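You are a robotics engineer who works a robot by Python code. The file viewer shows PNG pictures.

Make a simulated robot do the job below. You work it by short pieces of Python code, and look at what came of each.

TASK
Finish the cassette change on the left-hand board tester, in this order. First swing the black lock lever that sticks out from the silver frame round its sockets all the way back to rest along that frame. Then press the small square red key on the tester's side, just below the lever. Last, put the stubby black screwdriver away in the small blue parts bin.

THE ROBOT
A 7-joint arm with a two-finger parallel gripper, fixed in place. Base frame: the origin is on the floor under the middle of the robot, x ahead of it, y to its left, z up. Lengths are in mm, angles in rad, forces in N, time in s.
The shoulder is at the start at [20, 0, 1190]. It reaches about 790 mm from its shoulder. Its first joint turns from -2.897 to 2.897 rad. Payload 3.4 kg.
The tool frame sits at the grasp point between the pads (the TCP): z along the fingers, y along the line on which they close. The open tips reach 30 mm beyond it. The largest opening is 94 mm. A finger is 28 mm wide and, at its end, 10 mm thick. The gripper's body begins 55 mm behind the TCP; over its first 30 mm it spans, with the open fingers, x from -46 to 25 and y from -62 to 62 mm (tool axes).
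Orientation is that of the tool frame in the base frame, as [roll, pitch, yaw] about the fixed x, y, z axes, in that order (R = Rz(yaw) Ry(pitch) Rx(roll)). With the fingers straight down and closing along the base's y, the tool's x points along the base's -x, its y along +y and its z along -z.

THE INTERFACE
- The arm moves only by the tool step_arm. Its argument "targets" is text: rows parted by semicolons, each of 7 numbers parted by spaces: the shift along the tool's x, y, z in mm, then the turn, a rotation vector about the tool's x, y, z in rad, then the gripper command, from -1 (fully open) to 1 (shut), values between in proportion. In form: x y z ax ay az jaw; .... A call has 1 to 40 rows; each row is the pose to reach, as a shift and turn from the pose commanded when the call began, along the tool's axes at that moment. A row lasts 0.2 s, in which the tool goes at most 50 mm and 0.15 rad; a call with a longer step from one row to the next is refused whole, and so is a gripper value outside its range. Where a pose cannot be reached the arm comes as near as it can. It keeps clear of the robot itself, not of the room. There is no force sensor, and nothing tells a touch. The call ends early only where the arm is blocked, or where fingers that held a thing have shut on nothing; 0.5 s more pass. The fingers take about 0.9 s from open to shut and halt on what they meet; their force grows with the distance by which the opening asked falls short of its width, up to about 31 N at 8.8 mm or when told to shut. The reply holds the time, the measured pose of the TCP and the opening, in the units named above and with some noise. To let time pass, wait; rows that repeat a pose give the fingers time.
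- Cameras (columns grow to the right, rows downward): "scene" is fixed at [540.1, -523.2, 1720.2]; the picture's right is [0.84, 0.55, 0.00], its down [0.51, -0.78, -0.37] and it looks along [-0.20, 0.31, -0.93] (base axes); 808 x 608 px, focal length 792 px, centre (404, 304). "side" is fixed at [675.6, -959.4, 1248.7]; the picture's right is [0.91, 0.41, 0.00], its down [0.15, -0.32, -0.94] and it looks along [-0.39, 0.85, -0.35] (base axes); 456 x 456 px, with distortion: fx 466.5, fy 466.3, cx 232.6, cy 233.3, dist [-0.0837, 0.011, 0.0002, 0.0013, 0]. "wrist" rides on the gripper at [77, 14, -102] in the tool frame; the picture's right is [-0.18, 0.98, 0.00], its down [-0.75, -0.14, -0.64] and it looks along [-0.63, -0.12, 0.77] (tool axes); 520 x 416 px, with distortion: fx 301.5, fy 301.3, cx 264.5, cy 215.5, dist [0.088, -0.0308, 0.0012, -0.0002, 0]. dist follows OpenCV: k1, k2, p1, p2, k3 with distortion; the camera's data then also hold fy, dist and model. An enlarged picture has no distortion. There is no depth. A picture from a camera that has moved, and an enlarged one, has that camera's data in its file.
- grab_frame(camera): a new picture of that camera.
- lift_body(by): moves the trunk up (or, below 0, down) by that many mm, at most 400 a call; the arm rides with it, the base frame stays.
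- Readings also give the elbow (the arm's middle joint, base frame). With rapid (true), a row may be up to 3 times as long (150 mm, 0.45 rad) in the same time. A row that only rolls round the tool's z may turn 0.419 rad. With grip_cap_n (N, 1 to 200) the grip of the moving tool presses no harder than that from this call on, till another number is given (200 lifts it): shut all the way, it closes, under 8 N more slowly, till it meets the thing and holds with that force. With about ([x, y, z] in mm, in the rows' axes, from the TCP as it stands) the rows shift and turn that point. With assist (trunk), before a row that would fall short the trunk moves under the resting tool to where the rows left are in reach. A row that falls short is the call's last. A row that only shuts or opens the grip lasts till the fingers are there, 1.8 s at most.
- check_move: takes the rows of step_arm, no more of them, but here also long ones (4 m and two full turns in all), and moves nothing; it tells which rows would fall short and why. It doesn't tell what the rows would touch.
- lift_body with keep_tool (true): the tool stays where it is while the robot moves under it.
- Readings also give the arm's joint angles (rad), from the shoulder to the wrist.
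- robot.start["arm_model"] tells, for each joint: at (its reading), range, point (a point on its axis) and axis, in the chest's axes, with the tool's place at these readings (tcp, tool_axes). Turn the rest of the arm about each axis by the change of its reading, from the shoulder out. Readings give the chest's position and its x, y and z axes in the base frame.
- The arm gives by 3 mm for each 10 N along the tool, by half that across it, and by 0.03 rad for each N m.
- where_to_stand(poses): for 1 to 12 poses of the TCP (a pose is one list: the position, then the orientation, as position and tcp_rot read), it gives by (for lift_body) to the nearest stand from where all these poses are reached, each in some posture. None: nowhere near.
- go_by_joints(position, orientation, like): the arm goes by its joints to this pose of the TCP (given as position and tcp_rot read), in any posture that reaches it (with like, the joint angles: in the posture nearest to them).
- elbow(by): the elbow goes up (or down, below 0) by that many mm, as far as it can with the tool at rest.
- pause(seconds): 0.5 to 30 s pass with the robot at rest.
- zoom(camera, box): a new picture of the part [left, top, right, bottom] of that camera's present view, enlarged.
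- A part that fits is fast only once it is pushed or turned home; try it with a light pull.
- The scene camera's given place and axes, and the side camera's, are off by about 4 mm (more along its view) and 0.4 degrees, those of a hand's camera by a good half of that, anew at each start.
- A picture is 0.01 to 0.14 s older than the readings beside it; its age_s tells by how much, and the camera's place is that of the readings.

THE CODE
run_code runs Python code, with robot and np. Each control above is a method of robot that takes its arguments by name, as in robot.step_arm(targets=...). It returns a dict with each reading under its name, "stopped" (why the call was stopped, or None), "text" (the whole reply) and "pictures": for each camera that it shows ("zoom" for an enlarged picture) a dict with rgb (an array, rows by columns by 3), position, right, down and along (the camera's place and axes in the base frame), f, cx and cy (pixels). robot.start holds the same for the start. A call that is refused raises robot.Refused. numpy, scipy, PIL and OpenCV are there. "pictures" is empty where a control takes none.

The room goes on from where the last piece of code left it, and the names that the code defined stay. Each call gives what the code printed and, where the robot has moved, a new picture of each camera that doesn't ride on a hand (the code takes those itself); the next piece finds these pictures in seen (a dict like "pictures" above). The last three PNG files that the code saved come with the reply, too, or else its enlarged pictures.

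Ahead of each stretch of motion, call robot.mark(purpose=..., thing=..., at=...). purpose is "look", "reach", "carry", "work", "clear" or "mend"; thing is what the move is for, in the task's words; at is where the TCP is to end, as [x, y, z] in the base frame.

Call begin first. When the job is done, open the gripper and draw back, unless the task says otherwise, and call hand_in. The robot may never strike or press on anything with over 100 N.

Request:
begin()

```text
The code runs in /workdir/runs/start0.
time_s: 0.0
position: [117.8, -357.3, 1164.4]
tcp_rot: [-3.14, 0.0, -3.14]
opening: 94.0
joint angles: [1.143, 0.337, -0.237, 1.824, -0.141, 0.984, -1.25]
elbow: [69.5, -129.1, 1480.6]
trunk travel left (down, up): [-310.0, 76.0]
chest position: [1.0, -0.5, 1189.8]
chest axes: [[1.0, 0.0, -0.0005], [0.0, 1.0, 0.0004], [0.0005, -0.0004, 1.0]]
at 0 s; pictures: scene, side
```

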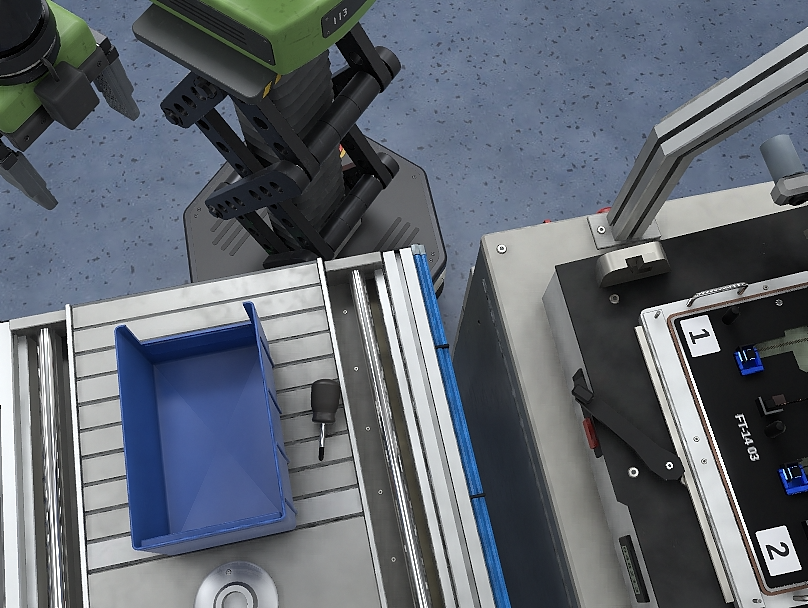

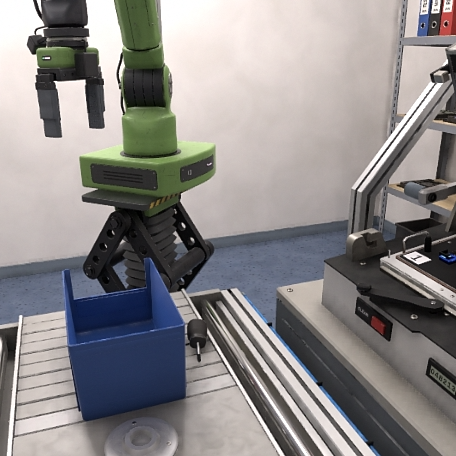

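```python
from PIL import Image
print(robot.start.keys())
print(robot.start['arm_model'])
for k,v in robot.start['pictures'].items():
    print(k,{a:b for a,b in v.items() if a!='rgb'})
Z={}
def zoom(cam,box,name):
    r=robot.zoom(camera=cam,box=box)
    p=r['pictures']['zoom']; Z[name]=p
    Image.fromarray(p['rgb']).save(name+'.png')
    print(name,p['rgb'].shape,{a:b for a,b in p.items() if a!='rgb'})
    return p
zoom('scene',[540,340,740,520],'s_lever')
zoom('side',[335,245,456,366],'d_lever')
zoom('scene',[270,360,390,480],'s_sd')
```

```text
dict_keys(['stopped', 'text', 'time_s', 'position', 'tcp_rot', 'opening', 'joint angles', 'elbow', 'trunk travel left (down, up)', 'chest position', 'chest axes', 'pictures', 'arm_model'])
{'at': [1.14319, 0.33685, -0.23789, 1.82474, -0.14102, 0.98419, -1.25035], 'range': [[-2.86234, 2.86234], [-1.46608, 2.05949], [-2.56563, 2.56563], [0.03491, 2.56563], [-1.46608, 1.46608], [-2.00713, 2.00713], [-3.00197, 3.00197]], 'point': [[19.5, 0.4, -153.5], [19.5, 0.5, 0.8], [32.6, -28.5, 91.9], [69.1, -128.3, 293.6], [98.6, -299.7, 220.9], [117.4, -356.4, 181.2], [117.4, -356.5, 111.2]], 'axis': [[0.0005, -0.0004, -1.0], [0.91, 0.4147, 0.0002], [0.1366, -0.3003, 0.944], [0.9766, 0.2005, -0.0775], [-0.1739, 0.5249, -0.8332], [0.9492, 0.3148, 0.0002], [0.0004, -0.0005, -1.0]], 'slides': [False, False, False, False, False, False, False], 'tcp': [117.5, -356.5, -23.8], 'tool_axes': [[-1.0, 0.0001, -0.0004], [0.0001, 1.0, -0.0005], [0.0004, -0.0005, -1.0]]}
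scene {'position': array([ 540.1, -523.2, 1720.2]), 'right': array([0.836 , 0.5488, 0.    ]), 'down': array([ 0.5109, -0.7782, -0.3652]), 'along': array([-0.2004,  0.3053, -0.9309]), 'f': 791.5, 'cx': 404.0, 'cy': 304.0, 'age_s': 0.102}
wrist {'position': array([  42. , -344.1, 1266.4]), 'right': array([1.841e-01, 9.829e-01, 5.000e-04]), 'down': array([ 0.7537, -0.1416,  0.6417]), 'along': array([ 0.6309, -0.1177, -0.7669]), 'f': 301.5, 'cx': 264.5, 'cy': 215.5, 'fy': 301.3, 'dist': array([ 0.088 , -0.0308,  0.0012, -0.0002,  0.    ]), 'model': 'radial', 'age_s': 0.029}
side {'position': array([ 675.6, -959.4, 1248.7]), 'right': array([0.9103, 0.414 , 0.    ]), 'down': array([ 0.146 , -0.321 , -0.9358]), 'along': array([-0.3875,  0.8518, -0.3526]), 'f': 466.5, 'cx': 232.6, 'cy': 233.3, 'fy': 466.3, 'dist': array([-0.0837,  0.011 ,  0.0002,  0.0013,  0.    ]), 'model': 'radial', 'age_s': 0.065}
s_lever (608, 808, 3) {'position': array([ 540.1, -523.2, 1720.2]), 'right': array([0.836 , 0.5488, 0.    ]), 'down': array([ 0.5109, -0.7782, -0.3652]), 'along': array([-0.2004,  0.3053, -0.9309]), 'f': 2673.4, 'cx': -393.2, 'cy': -121.6, 'age_s': 0.102}
d_lever (456, 456, 3) {'position': array([ 675.6, -959.4, 1248.7]), 'right': array([0.9103, 0.414 , 0.    ]), 'down': array([ 0.146 , -0.321 , -0.9358]), 'along': array([-0.3875,  0.8518, -0.3526]), 'f': 1686.4, 'cx': -371.6, 'cy': -39.4, 'age_s': 0.065}
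s_sd (608, 808, 3) {'position': array([ 540.1, -523.2, 1720.2]), 'right': array([0.836 , 0.5488, 0.    ]), 'down': array([ 0.5109, -0.7782, -0.3652]), 'along': array([-0.2004,  0.3053, -0.9309]), 'f': 4010.1, 'cx': 778.9, 'cy': -283.7, 'age_s': 0.102}
at 0 s; pictures: s_lever.png, d_lever.png, s_sd.png
```

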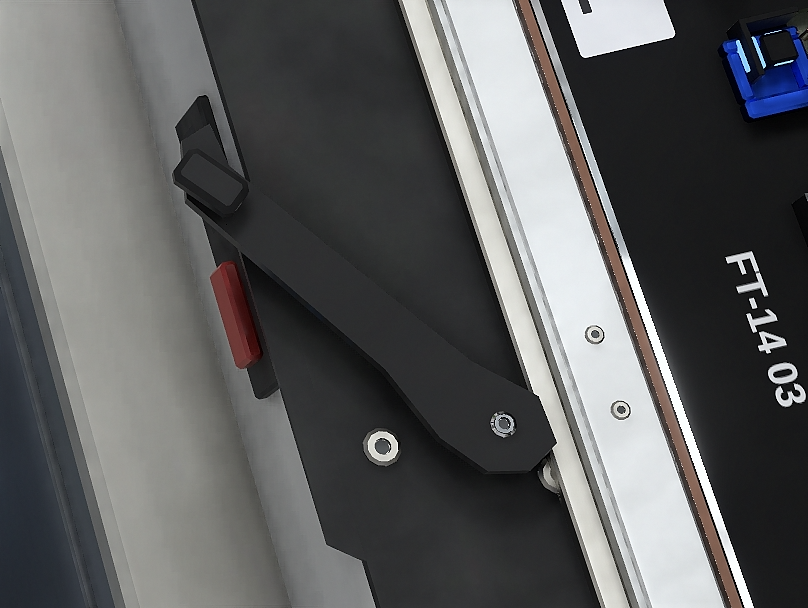

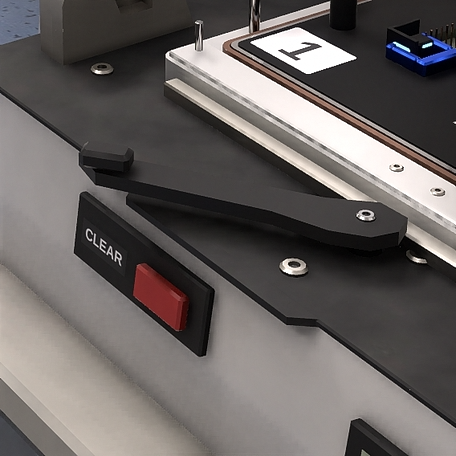

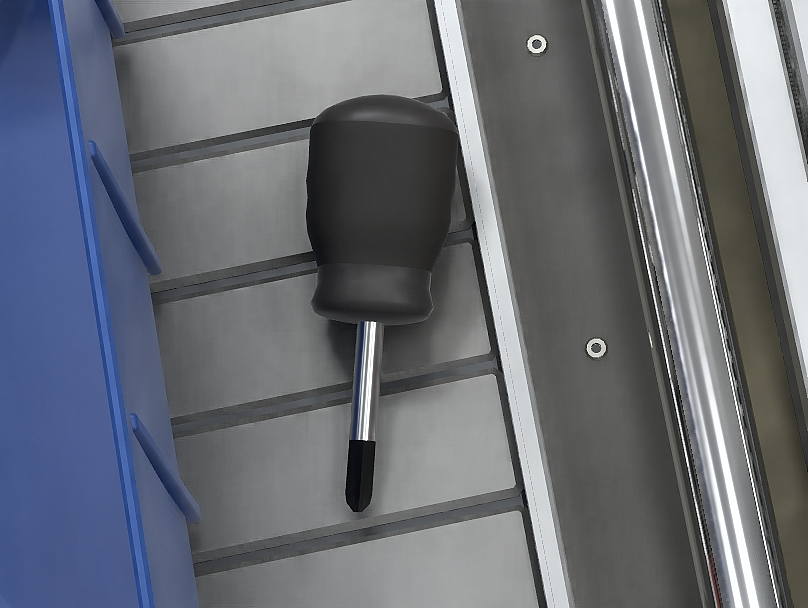

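```python
zoom('side',[345,272,405,342],'d_key')
zoom('side',[160,295,236,371],'d_sd')
zoom('scene',[555,360,635,465],'s_key')
```

```text
d_key (456, 456, 3) {'position': array([ 675.6, -959.4, 1248.7]), 'right': array([0.9103, 0.414 , 0.    ]), 'down': array([ 0.146 , -0.321 , -0.9358]), 'along': array([-0.3875,  0.8518, -0.3526]), 'f': 2976.1, 'cx': -690.4, 'cy': -248.2, 'age_s': 0.065}
d_sd (456, 456, 3) {'position': array([ 675.6, -959.4, 1248.7]), 'right': array([0.9103, 0.414 , 0.    ]), 'down': array([ 0.146 , -0.321 , -0.9358]), 'along': array([-0.3875,  0.8518, -0.3526]), 'f': 2753.6, 'cx': 434.5, 'cy': -365.0, 'age_s': 0.065}
s_key (608, 808, 3) {'position': array([ 540.1, -523.2, 1720.2]), 'right': array([0.836 , 0.5488, 0.    ]), 'down': array([ 0.5109, -0.7782, -0.3652]), 'along': array([-0.2004,  0.3053, -0.9309]), 'f': 4583.0, 'cx': -702.0, 'cy': -324.3, 'age_s': 0.102}
at 0 s; pictures: d_key.png, d_sd.png, s_key.png
```

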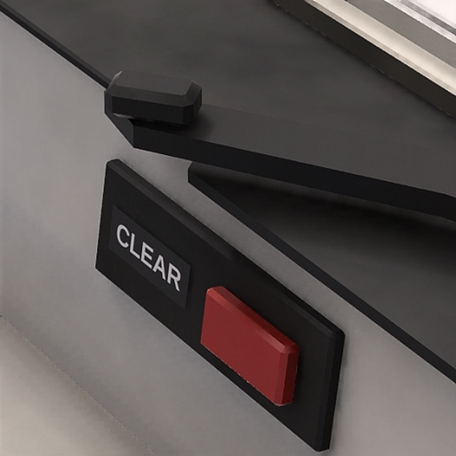

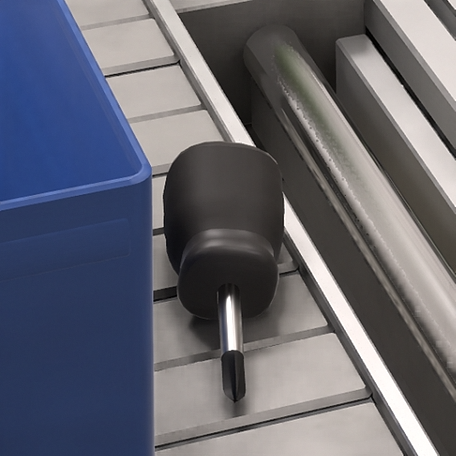

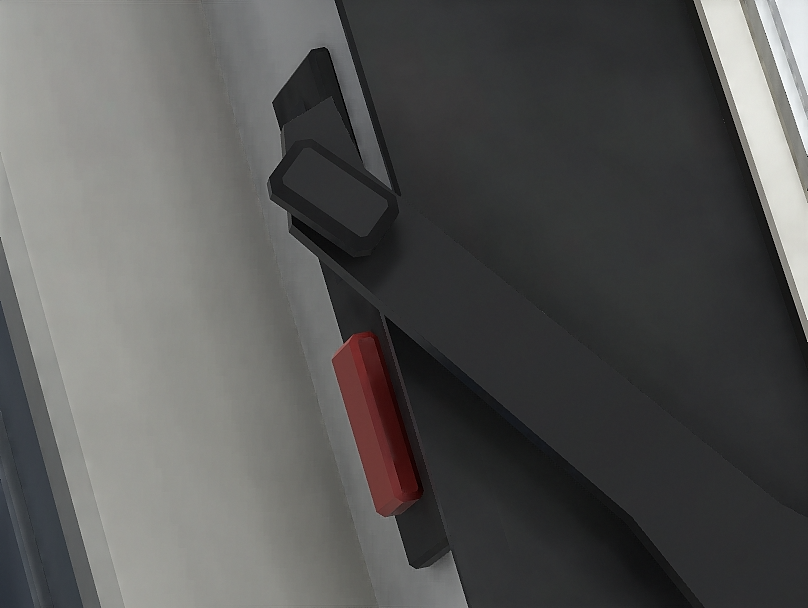

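```python
Image.fromarray(robot.start['pictures']['wrist']['rgb']).save('w0.png')
zoom('side',[45,240,235,430],'d_bin')
zoom('scene',[80,280,380,580],'s_bin')
```

```text
d_bin (456, 456, 3) {'position': array([ 675.6, -959.4, 1248.7]), 'right': array([0.9103, 0.414 , 0.    ]), 'down': array([ 0.146 , -0.321 , -0.9358]), 'along': array([-0.3875,  0.8518, -0.3526]), 'f': 1085.0, 'cx': 450.2, 'cy': -15.8, 'age_s': 0.065}
s_bin (608, 808, 3) {'position': array([ 540.1, -523.2, 1720.2]), 'right': array([0.836 , 0.5488, 0.    ]), 'down': array([ 0.5109, -0.7782, -0.3652]), 'along': array([-0.2004,  0.3053, -0.9309]), 'f': 1604.0, 'cx': 756.6, 'cy': 48.6, 'age_s': 0.102}
at 0 s; pictures: w0.png, d_bin.png, s_bin.png
```

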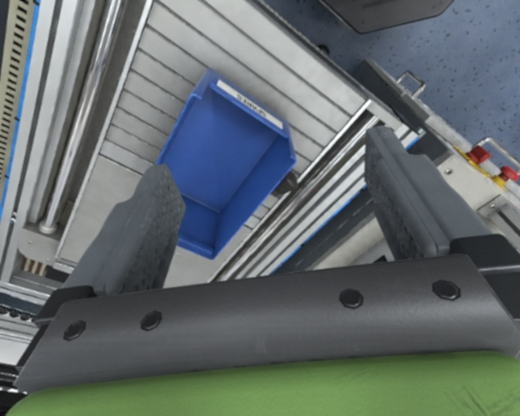

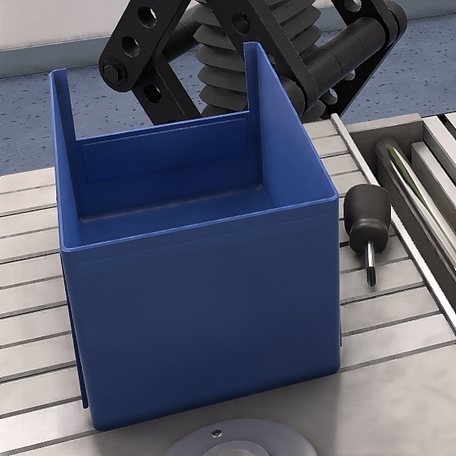

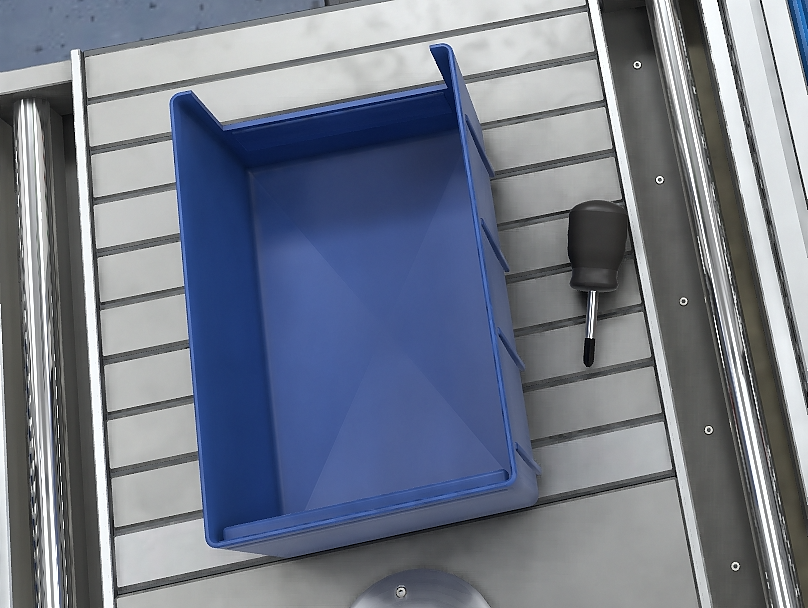

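```python
import cv2
np.set_printoptions(precision=2,suppress=True)
def ray(p,u,v):
    if isinstance(p,str): p=Z[p]
    if 'dist' in p:
        K=np.array([[p['f'],0,p['cx']],[0,p.get('fy',p['f']),p['cy']],[0,0,1]])
        x,y=cv2.undistortPointsIter(np.array([[[u,v]]],float),K,np.array(p['dist']),None,None,(3,50,1e-9))[0,0]
    else:
        x=(u-p['cx'])/p['f']; y=(v-p['cy'])/p['f']
    d=p['along']+x*p['right']+y*p['down']
    return np.array(p['position'],float),d/np.linalg.norm(d)
def tri(*obs):
    A=np.zeros((3,3));b=np.zeros(3);rs=[ray(*o) for o in obs]
    for o,d in rs:
        M=np.eye(3)-np.outer(d,d);A+=M;b+=M@o
    X=np.linalg.solve(A,b)
    return X,[round(float(np.linalg.norm(np.cross(X-o,d))),2) for o,d in rs]
def onz(p,u,v,z):
    o,d=ray(p,u,v);return o+d*(z-o[2])/d[2]
def proj(p,X):
    if isinstance(p,str): p=Z[p]
    X=np.atleast_2d(X)-p['position']
    c=np.stack([X@p['right'],X@p['down'],X@p['along']],1)
    K=np.array([[p['f'],0,p['cx']],[0,p.get('fy',p['f']),p['cy']],[0,0,1]])
    return cv2.projectPoints(c,np.zeros(3),np.zeros(3),K,np.array(p.get('dist',np.zeros(5)),float))[0][:,0]
for k in ('scene','side','wrist'): Z[k+'0']=robot.start['pictures'][k]
P={
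'pivot':[('s_lever',503,424),('d_lever',365.5,214)],
'screwA':[('s_lever',381,446),('d_lever',293,265)],
'fs1':[('s_lever',594.5,334),('d_lever',396,167)],
'fs2':[('s_lever',621,410),('d_lever',437.5,191.5)],
'knobtop':[('s_key',335,192),('d_key',154,82)],
'keyUL':[('s_key',356,336),('d_key',209,290)],
'keyLR':[('s_key',383,515),('d_key',279,405)],
'keyLL':[('s_key',332,359),('d_key',201,342)],
'plateUL':[('s_key',313,48),('d_key',107,163)],
'plateLL':[('s_key',273,103),('d_key',96,267)],
'plateLR':[('s_key',411,566),('d_key',319,451)],
'notch':[('s_lever',327,545),('d_lever',287,319)],
'notch2':[('s_lever',364,560),('d_lever',317,320)],
'sdtip':[('s_sd',358,511),('d_sd',235,401)],
'sdblk':[('s_sd',363,441),('d_sd',232.5,355)],
'sdsh':[('s_sd',370,318),('d_sd',229,291)],
'binFL':[('s_bin',181,95),('d_bin',58,71)],
'binFR':[('s_bin',440,46),('d_bin',252,43)],
'binBR':[('s_bin',513,483),('d_bin',336,198)],
'binBL':[('s_bin',211,544),('d_bin',63,249)],
'binBRlow':[('s_bin',536,502),('d_bin',339,372)],
'disc':[('s_bin',401,592),('d_bin',217,433)],
}
T={}
for k,o in P.items():
    T[k],e=tri(*o);print(k,T[k],e)
```

```text
pivot [ 695.31 -250.78  892.84] [3.65, 3.65]
screwA [ 670.12 -271.4   872.91] [3.83, 3.83]
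fs1 [ 705.44 -212.34  899.18] [3.63, 3.63]
fs2 [ 722.39 -229.21  899.07] [3.55, 3.55]
knobtop [ 583.47 -231.12  891.91] [3.96, 3.96]
keyUL [ 603.68 -234.95  836.42] [4.14, 4.14]
keyLR [ 626.35 -258.64  821.  ] [4.2, 4.2]
keyLL [ 603.17 -236.74  821.4 ] [4.4, 4.4]
plateUL [ 568.12 -190.84  844.62] [4.17, 4.17]
plateLL [ 568.14 -193.49  812.6 ] [4.53, 4.53]
plateLR [ 637.13 -261.88  812.12] [4.71, 4.71]
notch [ 671.12 -306.26  866.75] [3.89, 3.89]
notch2 [ 682.5  -304.43  868.2 ] [3.72, 3.72]
sdtip [ 375.21 -436.46  810.12] [5.0, 5.0]
sdblk [ 367.55 -423.3   813.57] [4.92, 4.92]
sdsh [ 353.11 -399.37  814.79] [5.33, 5.33]
binFL [ 135.11 -447.75  925.25] [5.48, 5.48]
binFR [ 232.1  -351.57  925.47] [5.21, 5.21]
binBR [ 398.23 -512.77  926.12] [4.22, 4.22]
binBL [ 295.2  -613.22  926.36] [4.36, 4.36]
binBRlow [ 393.68 -512.33  805.11] [5.26, 5.26]
disc [ 361.93 -589.45  812.54] [5.39, 5.39]
at 0 s; pictures: none, as the robot has not moved
```

```python
zoom('scene',[0,60,160,220],'s_grip')
zoom('side',[20,55,120,155],'d_grip')
zoom('wrist',[130,50,330,270],'w_bin')
```

```text
s_grip (608, 808, 3) {'position': array([ 540.1, -523.2, 1720.2]), 'right': array([0.84, 0.55, 0.  ]), 'down': array([ 0.51, -0.78, -0.37]), 'along': array([-0.2 ,  0.31, -0.93]), 'f': 3007.6, 'cx': 1535.2, 'cy': 927.2, 'age_s': 0.102}
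d_grip (456, 456, 3) {'position': array([ 675.6, -959.4, 1248.7]), 'right': array([0.91, 0.41, 0.  ]), 'down': array([ 0.15, -0.32, -0.94]), 'along': array([-0.39,  0.85, -0.35]), 'f': 2002.6, 'cx': 943.4, 'cy': 792.9, 'age_s': 0.065}
w_bin (417, 520, 3) {'position': array([  42. , -344.1, 1266.4]), 'right': array([0.18, 0.98, 0.  ]), 'down': array([ 0.75, -0.14,  0.64]), 'along': array([ 0.63, -0.12, -0.77]), 'f': 581.6, 'cx': 324.5, 'cy': 312.5, 'age_s': 0.029}
at 0 s; pictures: s_grip.png, d_grip.png, w_bin.png
```

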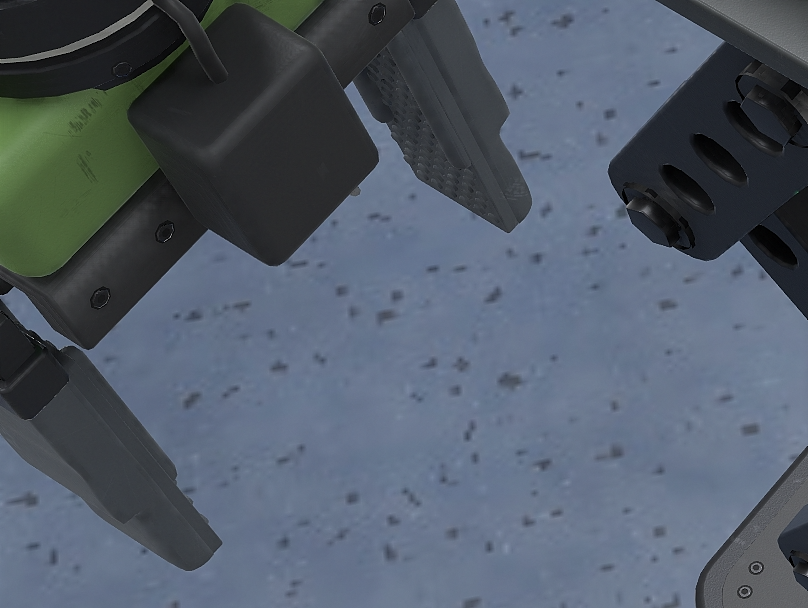

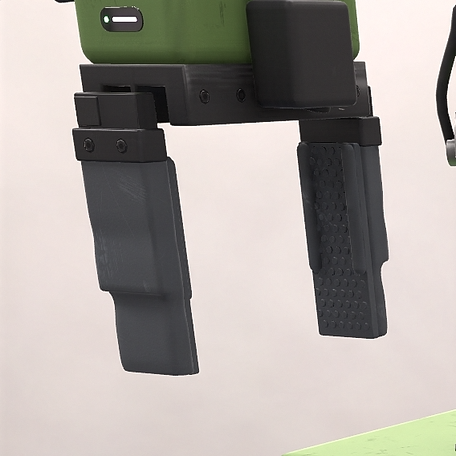

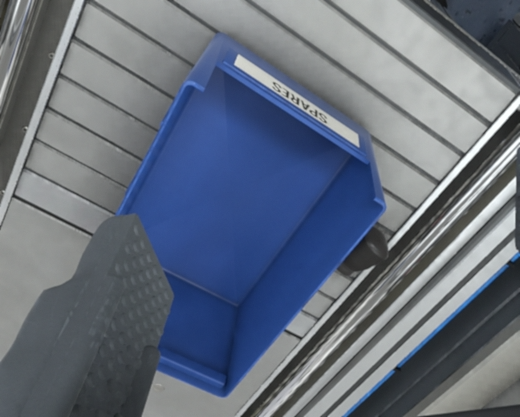

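```python
from scipy.spatial.transform import Rotation as Rot
from PIL import ImageDraw
def pose(r): return np.array(r['position'],float),Rot.from_euler('xyz',r['tcp_rot']).as_matrix()
p0,R0=pose(robot.start);print(robot.start['tcp_rot'],R0)
def overlay(name,pts,out,scale=2,lines=(),box=None):
    p=Z[name] if isinstance(name,str) else name
    im=Image.fromarray(p['rgb']);im=im.resize((im.width*scale,im.height*scale),Image.LANCZOS);d=ImageDraw.Draw(im)
    if len(pts):
        for u,v in proj(p,np.array(pts,float))*scale: d.ellipse([u-2,v-2,u+2,v+2],fill='red')
    for L in lines:
        d.line([tuple(q) for q in proj(p,np.array(L,float))*scale],fill='yellow')
    if box: im=im.crop([b*scale for b in box])
    im.save(out)
tips=[p0+R0@np.array([x,y,30]) for x in(-14,14) for y in (-57,-47,47,57)]
overlay('s_grip',tips,'a.png');overlay('d_grip',tips,'b.png');overlay('wrist0',tips,'c.png')
for n in ('s_grip','d_grip','wrist0'): print(proj(n,np.array(tips)))
```

```text
[-3.14, 0.0, -3.14] [[-1. -0.  0.]
 [-0.  1. -0.]
 [ 0. -0. -1.]]
[[252.9  565.62]
 [283.66 532.01]
 [559.45 230.56]
 [587.44 199.97]
 [157.84 504.21]
 [188.78 471.15]
 [466.28 174.64]
 [494.46 144.54]]
[[189.46 380.  ]
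 [209.76 376.02]
 [379.53 342.73]
 [395.61 339.57]
 [130.34 374.91]
 [151.03 371.05]
 [324.32 338.69]
 [340.76 335.62]]
[[168.32 202.82]
 [185.96 200.11]
 [362.72 172.23]
 [383.52 168.87]
 [145.47 157.79]
 [165.26 154.53]
 [364.41 118.96]
 [388.11 114.43]]
at 0 s; pictures: a.png, b.png, c.png
```

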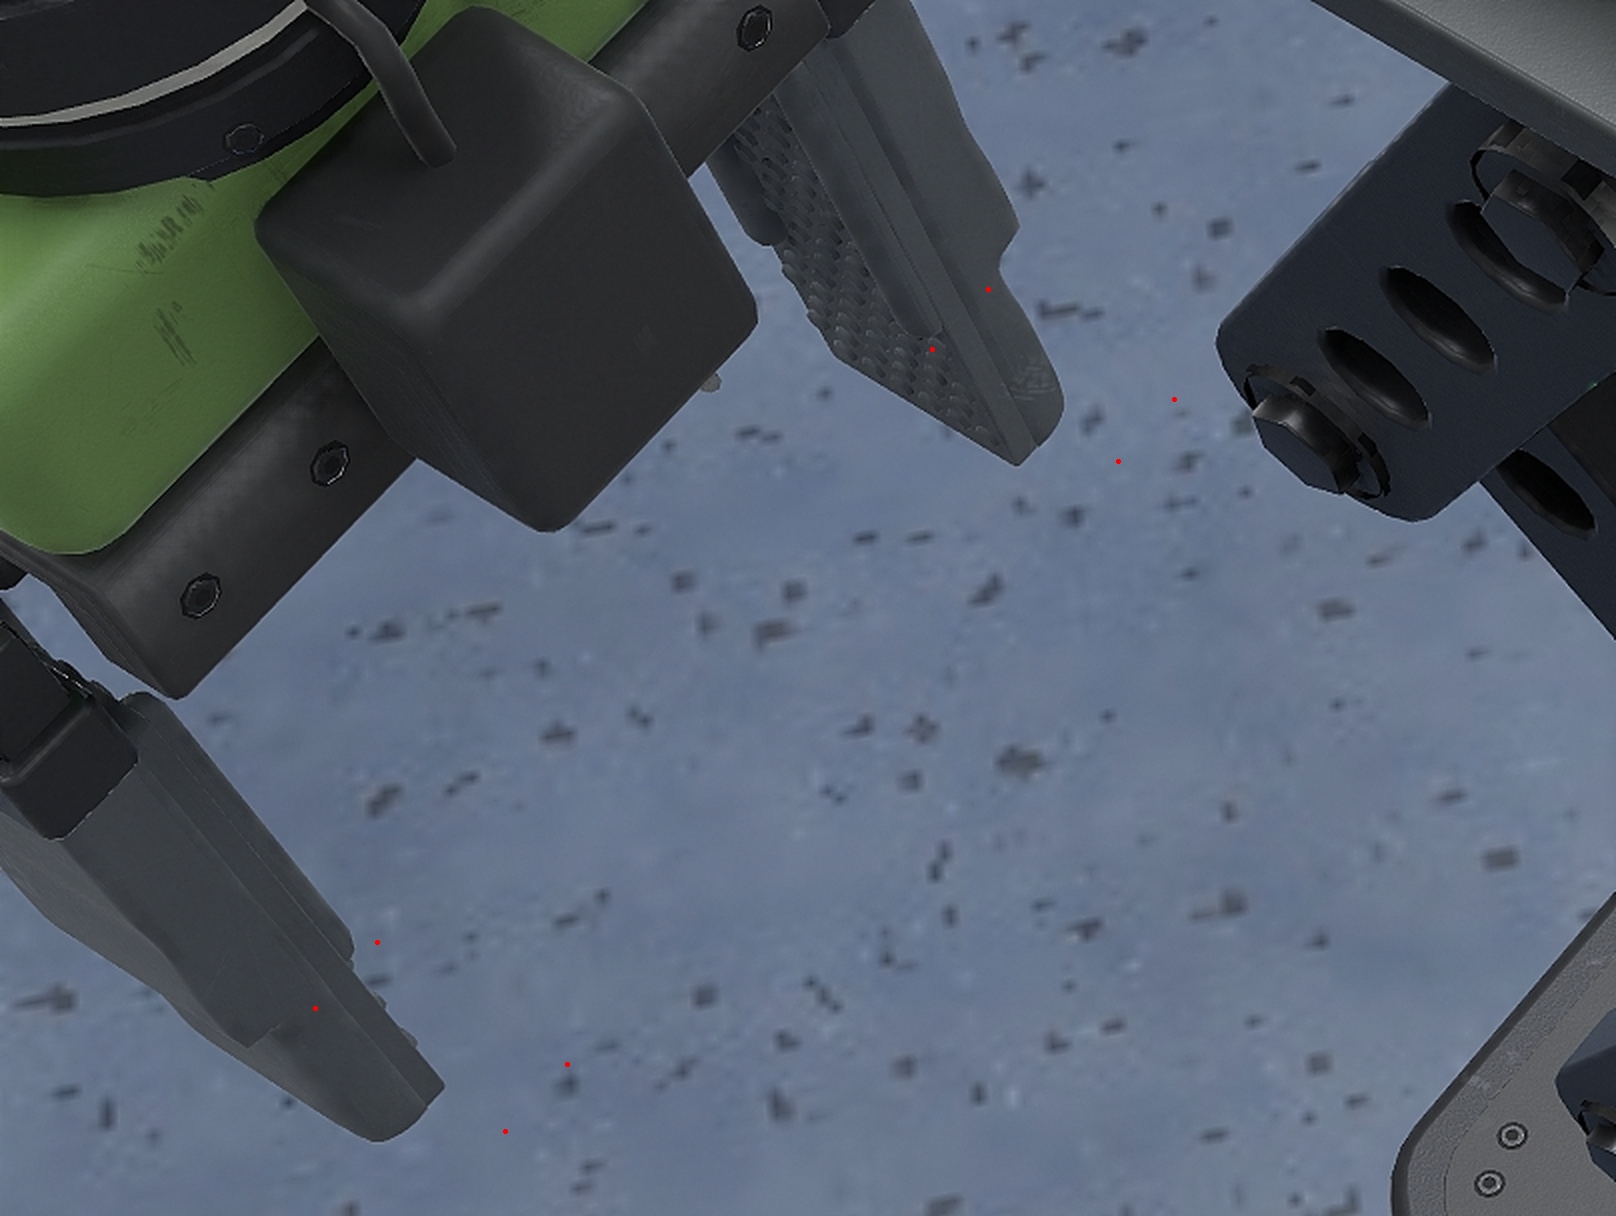

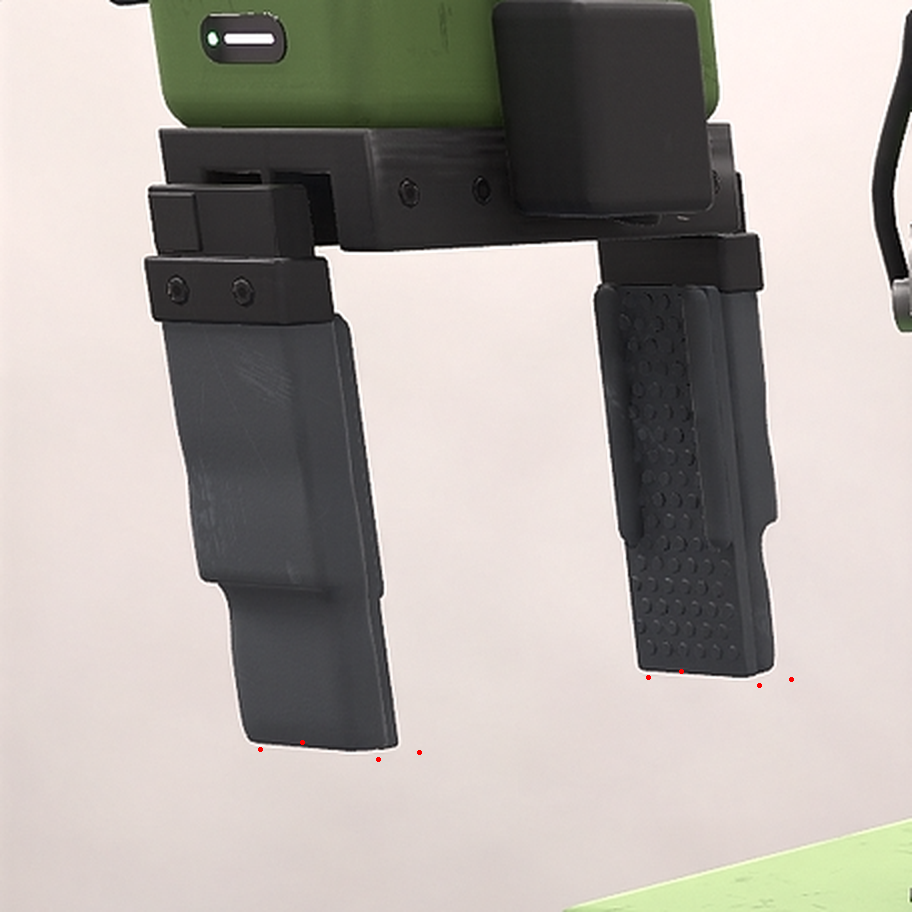

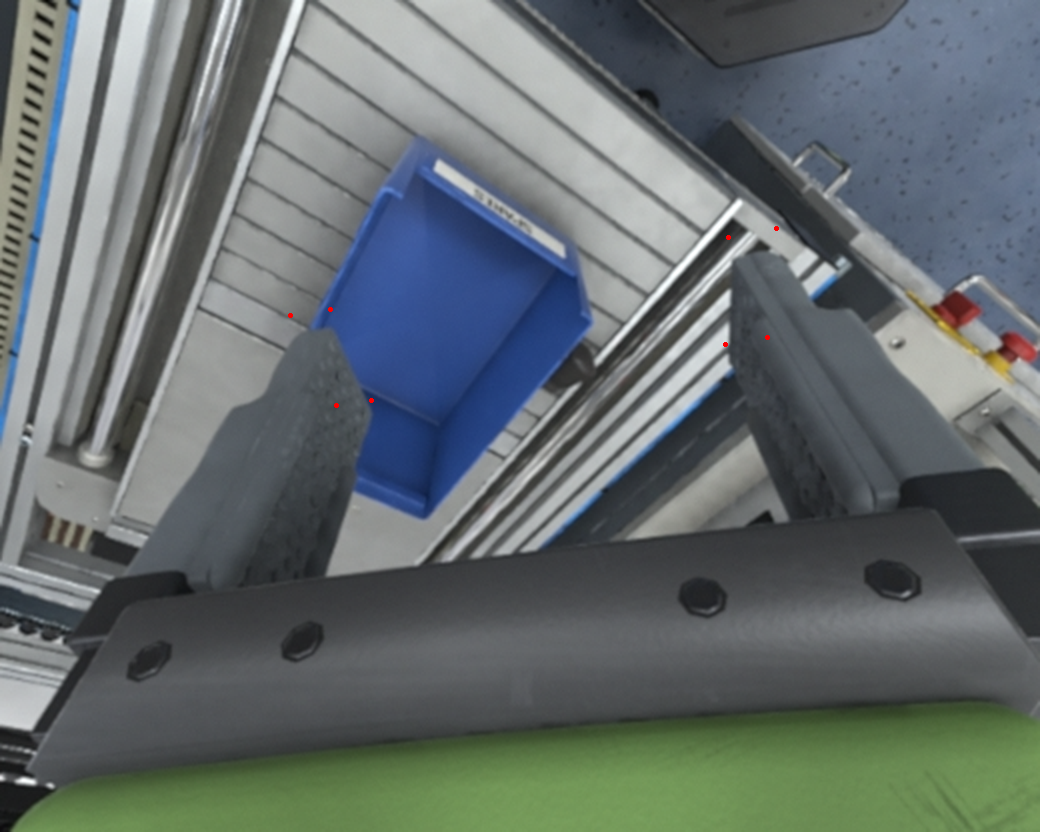

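```python
zoom('wrist',[120,140,220,220],'w_f1')
zoom('wrist',[330,110,430,190],'w_f2')
zoom('wrist',[410,130,520,230],'w_t')
```

```text
w_f1 (417, 520, 3) {'position': array([  42. , -344.1, 1266.4]), 'right': array([0.18, 0.98, 0.  ]), 'down': array([ 0.75, -0.14,  0.64]), 'along': array([ 0.63, -0.12, -0.77]), 'f': 1581.5, 'cx': 748.0, 'cy': 393.6, 'age_s': 0.029}
w_f2 (417, 520, 3) {'position': array([  42. , -344.1, 1266.4]), 'right': array([0.18, 0.98, 0.  ]), 'down': array([ 0.75, -0.14,  0.64]), 'along': array([ 0.63, -0.12, -0.77]), 'f': 1587.9, 'cx': -336.6, 'cy': 549.2, 'age_s': 0.029}
w_t (417, 520, 3) {'position': array([  42. , -344.1, 1266.4]), 'right': array([0.18, 0.98, 0.  ]), 'down': array([ 0.75, -0.14,  0.64]), 'along': array([ 0.63, -0.12, -0.77]), 'f': 1285.5, 'cx': -565.0, 'cy': 356.9, 'age_s': 0.029}
at 0 s; pictures: w_f1.png, w_f2.png, w_t.png
```

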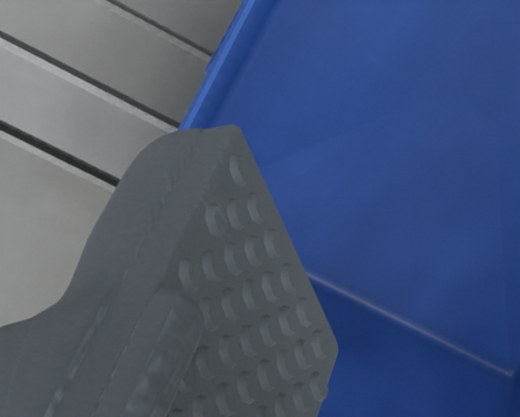

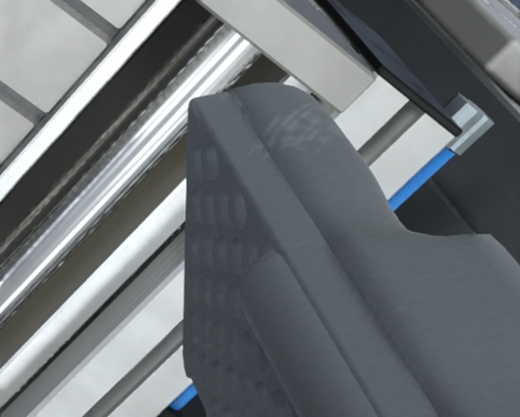

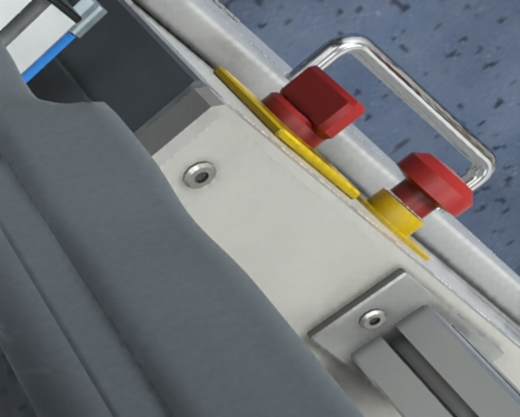

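```python
zoom('scene',[470,190,710,370],'s_corner')
zoom('side',[265,215,405,335],'d_corner')
zoom('side',[320,0,456,260],'d_up')
```

```text
s_corner (608, 808, 3) {'position': array([ 540.1, -523.2, 1720.2]), 'right': array([0.84, 0.55, 0.  ]), 'down': array([ 0.51, -0.78, -0.37]), 'along': array([-0.2 ,  0.31, -0.93]), 'f': 2664.6, 'cx': -222.2, 'cy': 384.8, 'age_s': 0.102}
d_corner (456, 456, 3) {'position': array([ 675.6, -959.4, 1248.7]), 'right': array([0.91, 0.41, 0.  ]), 'down': array([ 0.15, -0.32, -0.94]), 'along': array([-0.39,  0.85, -0.35]), 'f': 1493.5, 'cx': -103.9, 'cy': 92.4, 'age_s': 0.065}
d_up (456, 456, 3) {'position': array([ 675.6, -959.4, 1248.7]), 'right': array([0.91, 0.41, 0.  ]), 'down': array([ 0.15, -0.32, -0.94]), 'along': array([-0.39,  0.85, -0.35]), 'f': 787.2, 'cx': 42.7, 'cy': 410.1, 'age_s': 0.065}
at 0 s; pictures: s_corner.png, d_corner.png, d_up.png
```

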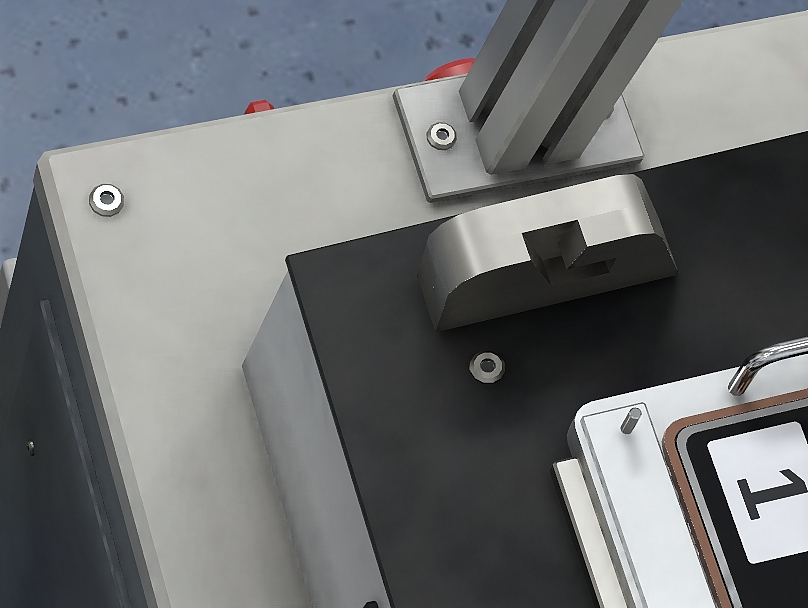

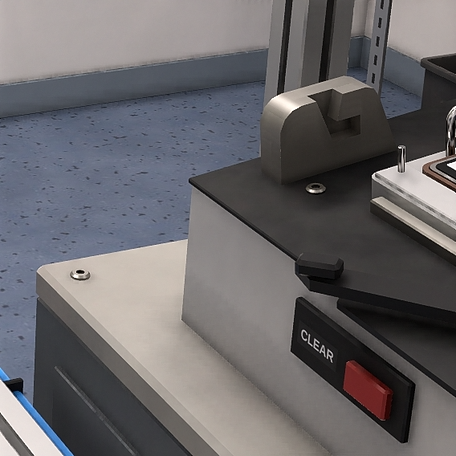

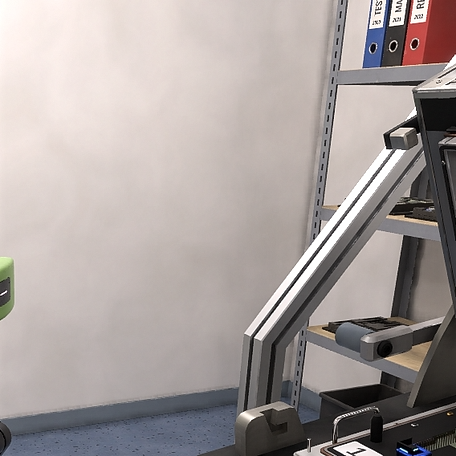

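```python
from scipy.optimize import least_squares
CAM={};POSE={}
for n in Z:
    CAM[n]='scene' if n.startswith('s_') or n=='scene0' else 'side' if n.startswith('d_') or n=='side0' else 'wrist'
    POSE[n]=(p0,R0)
P['screwT']=[('s_corner',106.5,198),('d_corner',80,273),('w_t',201,176)]
P['screwP']=[('s_corner',442,133.5),('w_t',375,320)]
P['screwB']=[('s_corner',487.5,365),('d_corner',315.5,186)]
P['topc']=[('s_corner',287,256),('d_corner',189,179)]
P['botc']=[('s_corner',243,365),('d_corner',182,319)]
P['pin']=[('s_corner',635,412),('d_corner',401.5,147)]
P['binFL'].append(('w_bin',189,85))
P['binFR'].append(('w_bin',383,208))
P['binBR'].append(('w_bin',225,394))
# finger features: (image,u,v,sx,y)
F=[('s_grip',508.5,232.5,-1,47),('s_grip',417.5,177.5,1,47),('s_grip',222,543.5,-1,-47),
('d_grip',320,334.5,1,47),('d_grip',374.5,338.5,-1,47),('d_grip',199,373,-1,-47),
('w_f1',238,125,1,-47),('w_f1',339,349,-1,-47),('w_f2',190,98,1,47),('w_f2',183,372,-1,47)]
CI={'scene':0,'side':1,'wrist':2}
def corr(n,c):
    p=dict(Z[n]);i=CI[CAM[n]];t=c[6*i:6*i+3];w=c[6*i+3:6*i+6]
    B=np.stack([p['right'],p['down'],p['along']],1)
    p['position']=p['position']+B@t
    B2=B@Rot.from_rotvec(w).as_matrix()
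    p['right'],p['down'],p['along']=B2.T
    return p
loose={'binFL':3,'binFR':3,'binBR':3,'binBL':3,'binBRlow':5,'sdsh':3,'sdblk':3,'sdtip':3,'keyUL':3,'keyLR':3,'keyLL':3,'plateUL':2,'plateLL':2,'plateLR':2,'notch':2,'notch2':2}
def fit(verbose=True):
    keys=list(P)
    def res(x):
        c=x[:18];w,dy,dz=x[18:21];X=dict(zip(keys,x[21:].reshape(-1,3)));r=[]
        cs={n:corr(n,c) for n in Z}
        for k in keys:
            for n,u,v in P[k]:
                p=cs[n];dist=(X[k]-p['position'])@p['along']
                s=(0.3 if CAM[n]!='wrist' else 0.7)*loose.get(k,1)
                r+=list((proj(p,X[k])[0]-[u,v])*dist/p['f']/s)
        for n,u,v,sx,y in F:
            pp,RR=POSE[n];Xf=pp+RR@np.array([sx*w,y+np.sign(y)*dy,30+dz]);p=cs[n];dist=(Xf-p['position'])@p['along']
            r+=list((proj(p,Xf)[0]-[u,v])*dist/p['f']/0.7)
        for i,(sp,sr) in enumerate([(3,.005),(3,.005),(1.7,.003)]):
            r+=list(c[6*i:6*i+3]/np.array([sp,sp,sp*1.7]))+list(c[6*i+3:6*i+6]/sr)
        r+=[(w-13)/1.5,dy/.7,dz/.7]
        zb=np.array([X[k][2] for k in('binFL','binFR','binBR','binBL')]);r+=list((zb-zb.mean())/1.)
        r.append((X['screwA'][2]-X['screwB'][2])/.4)
        r.append((X['topc'][2]-X['notch2'][2])/.8)
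        return np.array(r)
    x0=np.concatenate([np.zeros(18),[13,0,0]]+[tri(*P[k])[0] for k in keys])
    s=least_squares(res,x0,x_scale='jac')
    C=np.linalg.inv(s.jac.T@s.jac);sd=np.sqrt(np.diag(C))
    X=dict(zip(keys,s.x[21:].reshape(-1,3)))
    if verbose:
        print('cost',2*s.cost,len(s.fun)-len(s.x))
        for i in range(3):print(s.x[6*i:6*i+3],np.degrees(s.x[6*i+3:6*i+6]))
        print(s.x[18:21])
        for k,e in zip(keys,sd[21:].reshape(-1,3)):print(k,X[k],e)
    return s.x[:18],X
cc,X=fit()
```

```text
cost 78.07783670203443 62
[ 1.76 -2.36  3.45] [ 0.05  0.67 -0.04]
[ 2.06 -4.26  1.6 ] [-0.39 -0.02  0.04]
[ 0.12 -3.57 -1.43] [ 0.12 -0.21 -0.13]
[13.73  0.78 -0.13]
pivot [ 700.58 -240.3   887.86] [2.51 1.44 1.89]
screwA [ 675.13 -261.88  869.09] [2.41 1.36 1.87]
fs1 [ 710.88 -201.51  894.18] [2.56 1.53 1.93]
fs2 [ 727.95 -218.55  894.19] [2.63 1.53 1.93]
knobtop [ 587.78 -220.6   886.56] [2.06 1.3  1.77]
keyUL [ 608.45 -223.85  829.97] [2.26 1.79 2.37]
keyLR [ 631.39 -247.57  814.32] [2.35 1.77 2.42]
keyLL [ 608.02 -225.48  814.59] [2.27 1.8  2.42]
plateUL [ 572.6  -179.39  838.05] [2.09 1.59 2.1 ]
plateLL [ 572.77 -181.7   805.32] [2.11 1.62 2.2 ]
plateLR [ 642.33 -250.67  805.16] [2.35 1.55 2.22]
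notch [ 676.2  -296.02  861.33] [2.43 1.5  2.04]
notch2 [ 687.79 -293.51  861.69] [2.48 1.46 1.91]
sdtip [ 377.84 -427.35  803.45] [1.54 1.34 2.23]
sdblk [ 370.15 -414.14  806.94] [1.52 1.33 2.22]
sdsh [ 355.67 -390.06  808.1 ] [1.49 1.33 2.22]
binFL [ 137.5  -440.44  920.84] [1.05 0.97 1.48]
binFR [ 234.82 -343.3   921.01] [1.05 1.02 1.49]
binBR [ 400.15 -504.05  920.81] [1.44 1.22 1.5 ]
binBL [ 296.98 -605.72  921.51] [1.34 1.39 1.54]
binBRlow [ 396.22 -503.66  798.4 ] [1.92 1.8  2.96]
disc [ 364.11 -581.41  806.06] [1.39 1.33 1.77]
screwT [408.89 -59.39 760.78] [1.6  1.76 2.17]
screwP [507.23  36.5  766.47] [2.03 2.33 2.71]
screwB [565.37 -94.09 870.32] [2.06 1.62 1.87]
topc [487.21 -91.89 860.76] [1.77 1.57 1.85]
botc [489.42 -91.47 759.8 ] [1.87 1.71 2.22]
pin [ 612.35 -101.91  908.56] [2.21 1.64 1.85]
at 0 s; pictures: none, as the robot has not moved
```

```python
def C(n): return corr(n,cc)
d=X['notch']-X['topc'];print(np.degrees(np.arctan2(d[1],d[0])))
d=X['plateLR']-X['plateLL'];print(np.degrees(np.arctan2(d[1],d[0])))
a=onz(C('s_lever'),399,0,880);b=onz(C('s_lever'),600,607,880);d=b-a;print(np.degrees(np.arctan2(d[1],d[0])))
a=onz(C('s_lever'),516,0,894);b=onz(C('s_lever'),728,607,894);d=b-a;print(np.degrees(np.arctan2(d[1],d[0])))
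th=np.radians(-45.3)
U=np.array([np.cos(th),np.sin(th),0]);V=np.array([-np.sin(th),np.cos(th),0]);ZZ=np.array([0,0,1.])
O=X['pivot'].copy();O[2]=0
def uv(x): x=np.array(x)-O;return np.array([x@U,x@V,x[2]])
def W(u,v,z): return O+u*U+v*V+z*ZZ
for k in X: print(k,uv(X[k]))
def rect(p,z,ur,vr,s,out,gain=1):
    us=np.arange(ur[0],ur[1],1/s);vs=np.arange(vr[0],vr[1],1/s)
    vv,uu=np.meshgrid(vs,us)
    pts=O+uu.reshape(-1,1)*U+vv.reshape(-1,1)*V+z*ZZ
    m=proj(p,pts).reshape(len(us),len(vs),2).astype(np.float32)
    im=cv2.remap(p['rgb'],m[...,0]-.5,m[...,1]-.5,cv2.INTER_CUBIC)
    im=(255*(im/255.)**(1/gain)).astype(np.uint8)
    im=Image.fromarray(im);d=ImageDraw.Draw(im)
    for u in range(int(np.ceil(ur[0]/10))*10,ur[1],10):
        d.text((0,(u-ur[0])*s),str(u),fill='yellow')
        for v in range(int(np.ceil(vr[0]/10))*10,vr[1],10):
            x,y=(v-vr[0])*s,(u-ur[0])*s;d.ellipse([x-1,y-1,x+1,y+1],fill='red')
    for v in range(int(np.ceil(vr[0]/10))*10,vr[1],10): d.text(((v-vr[0])*s,0),str(v),fill='yellow')
    im.save(out)
def zoom2(cam,box,name):
    r=robot.zoom(camera=cam,box=box)
    p=r['pictures']['zoom']; Z[name]=p;CAM[name]=cam;POSE[name]=pose(r) if 'position' in r else None
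    Image.fromarray(p['rgb']).save(name+'.png');return p
zoom2('scene',[520,300,760,500],'s_l2')
rect(C('s_l2'),885,(-180,40),(-120,60),5,'a.png',1.7)
zoom2('side',[385,255,456,326],'d_l2')
im=Z['d_l2']['rgb'];Image.fromarray((255*(im/255.)**(1/1.5)).astype(np.uint8)).resize((912,912),Image.LANCZOS).save('d_l2.png')
```

```text
-47.204137009640185
-44.7539632338871
-45.27380790295328
-45.204663140219
pivot [  0.     0.   887.86]
screwA [ -2.57 -33.28 869.09]
fs1 [-20.33  34.6  894.18]
fs2 [  3.79  34.75 894.19]
knobtop [-93.35 -66.33 886.56]
keyUL [-76.5  -53.92 829.97]
keyLR [-43.5  -54.31 814.32]
keyLL [-75.64 -55.37 814.59]
plateUL [-133.32  -48.13  838.05]
plateLL [-131.56  -49.64  805.32]
plateLR [-33.6  -48.7  805.16]
notch [ 22.46 -56.53 861.33]
notch2 [ 28.82 -46.53 861.69]
sdtip [ -94.06 -360.98  803.45]
sdblk [-108.86 -357.15  806.94]
sdsh [-136.16 -350.51  808.1 ]
binFL [-253.8  -541.02  920.84]
binFR [-254.4  -403.52  921.01]
binBR [ -23.85 -399.07  920.81]
binBL [ -24.15 -543.92  921.51]
binBRlow [ -26.89 -401.59  798.4 ]
disc [   5.79 -479.1   806.06]
screwT [-333.76  -80.09  760.78]
screwP [-332.75   57.26  766.47]
screwB [-199.04    6.73  870.32]
topc [-255.57  -47.28  860.76]
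botc [-254.32  -45.42  759.8 ]
pin [-160.43   34.63  908.56]
at 0 s; pictures: s_l2.png, a.png, d_l2.png
```

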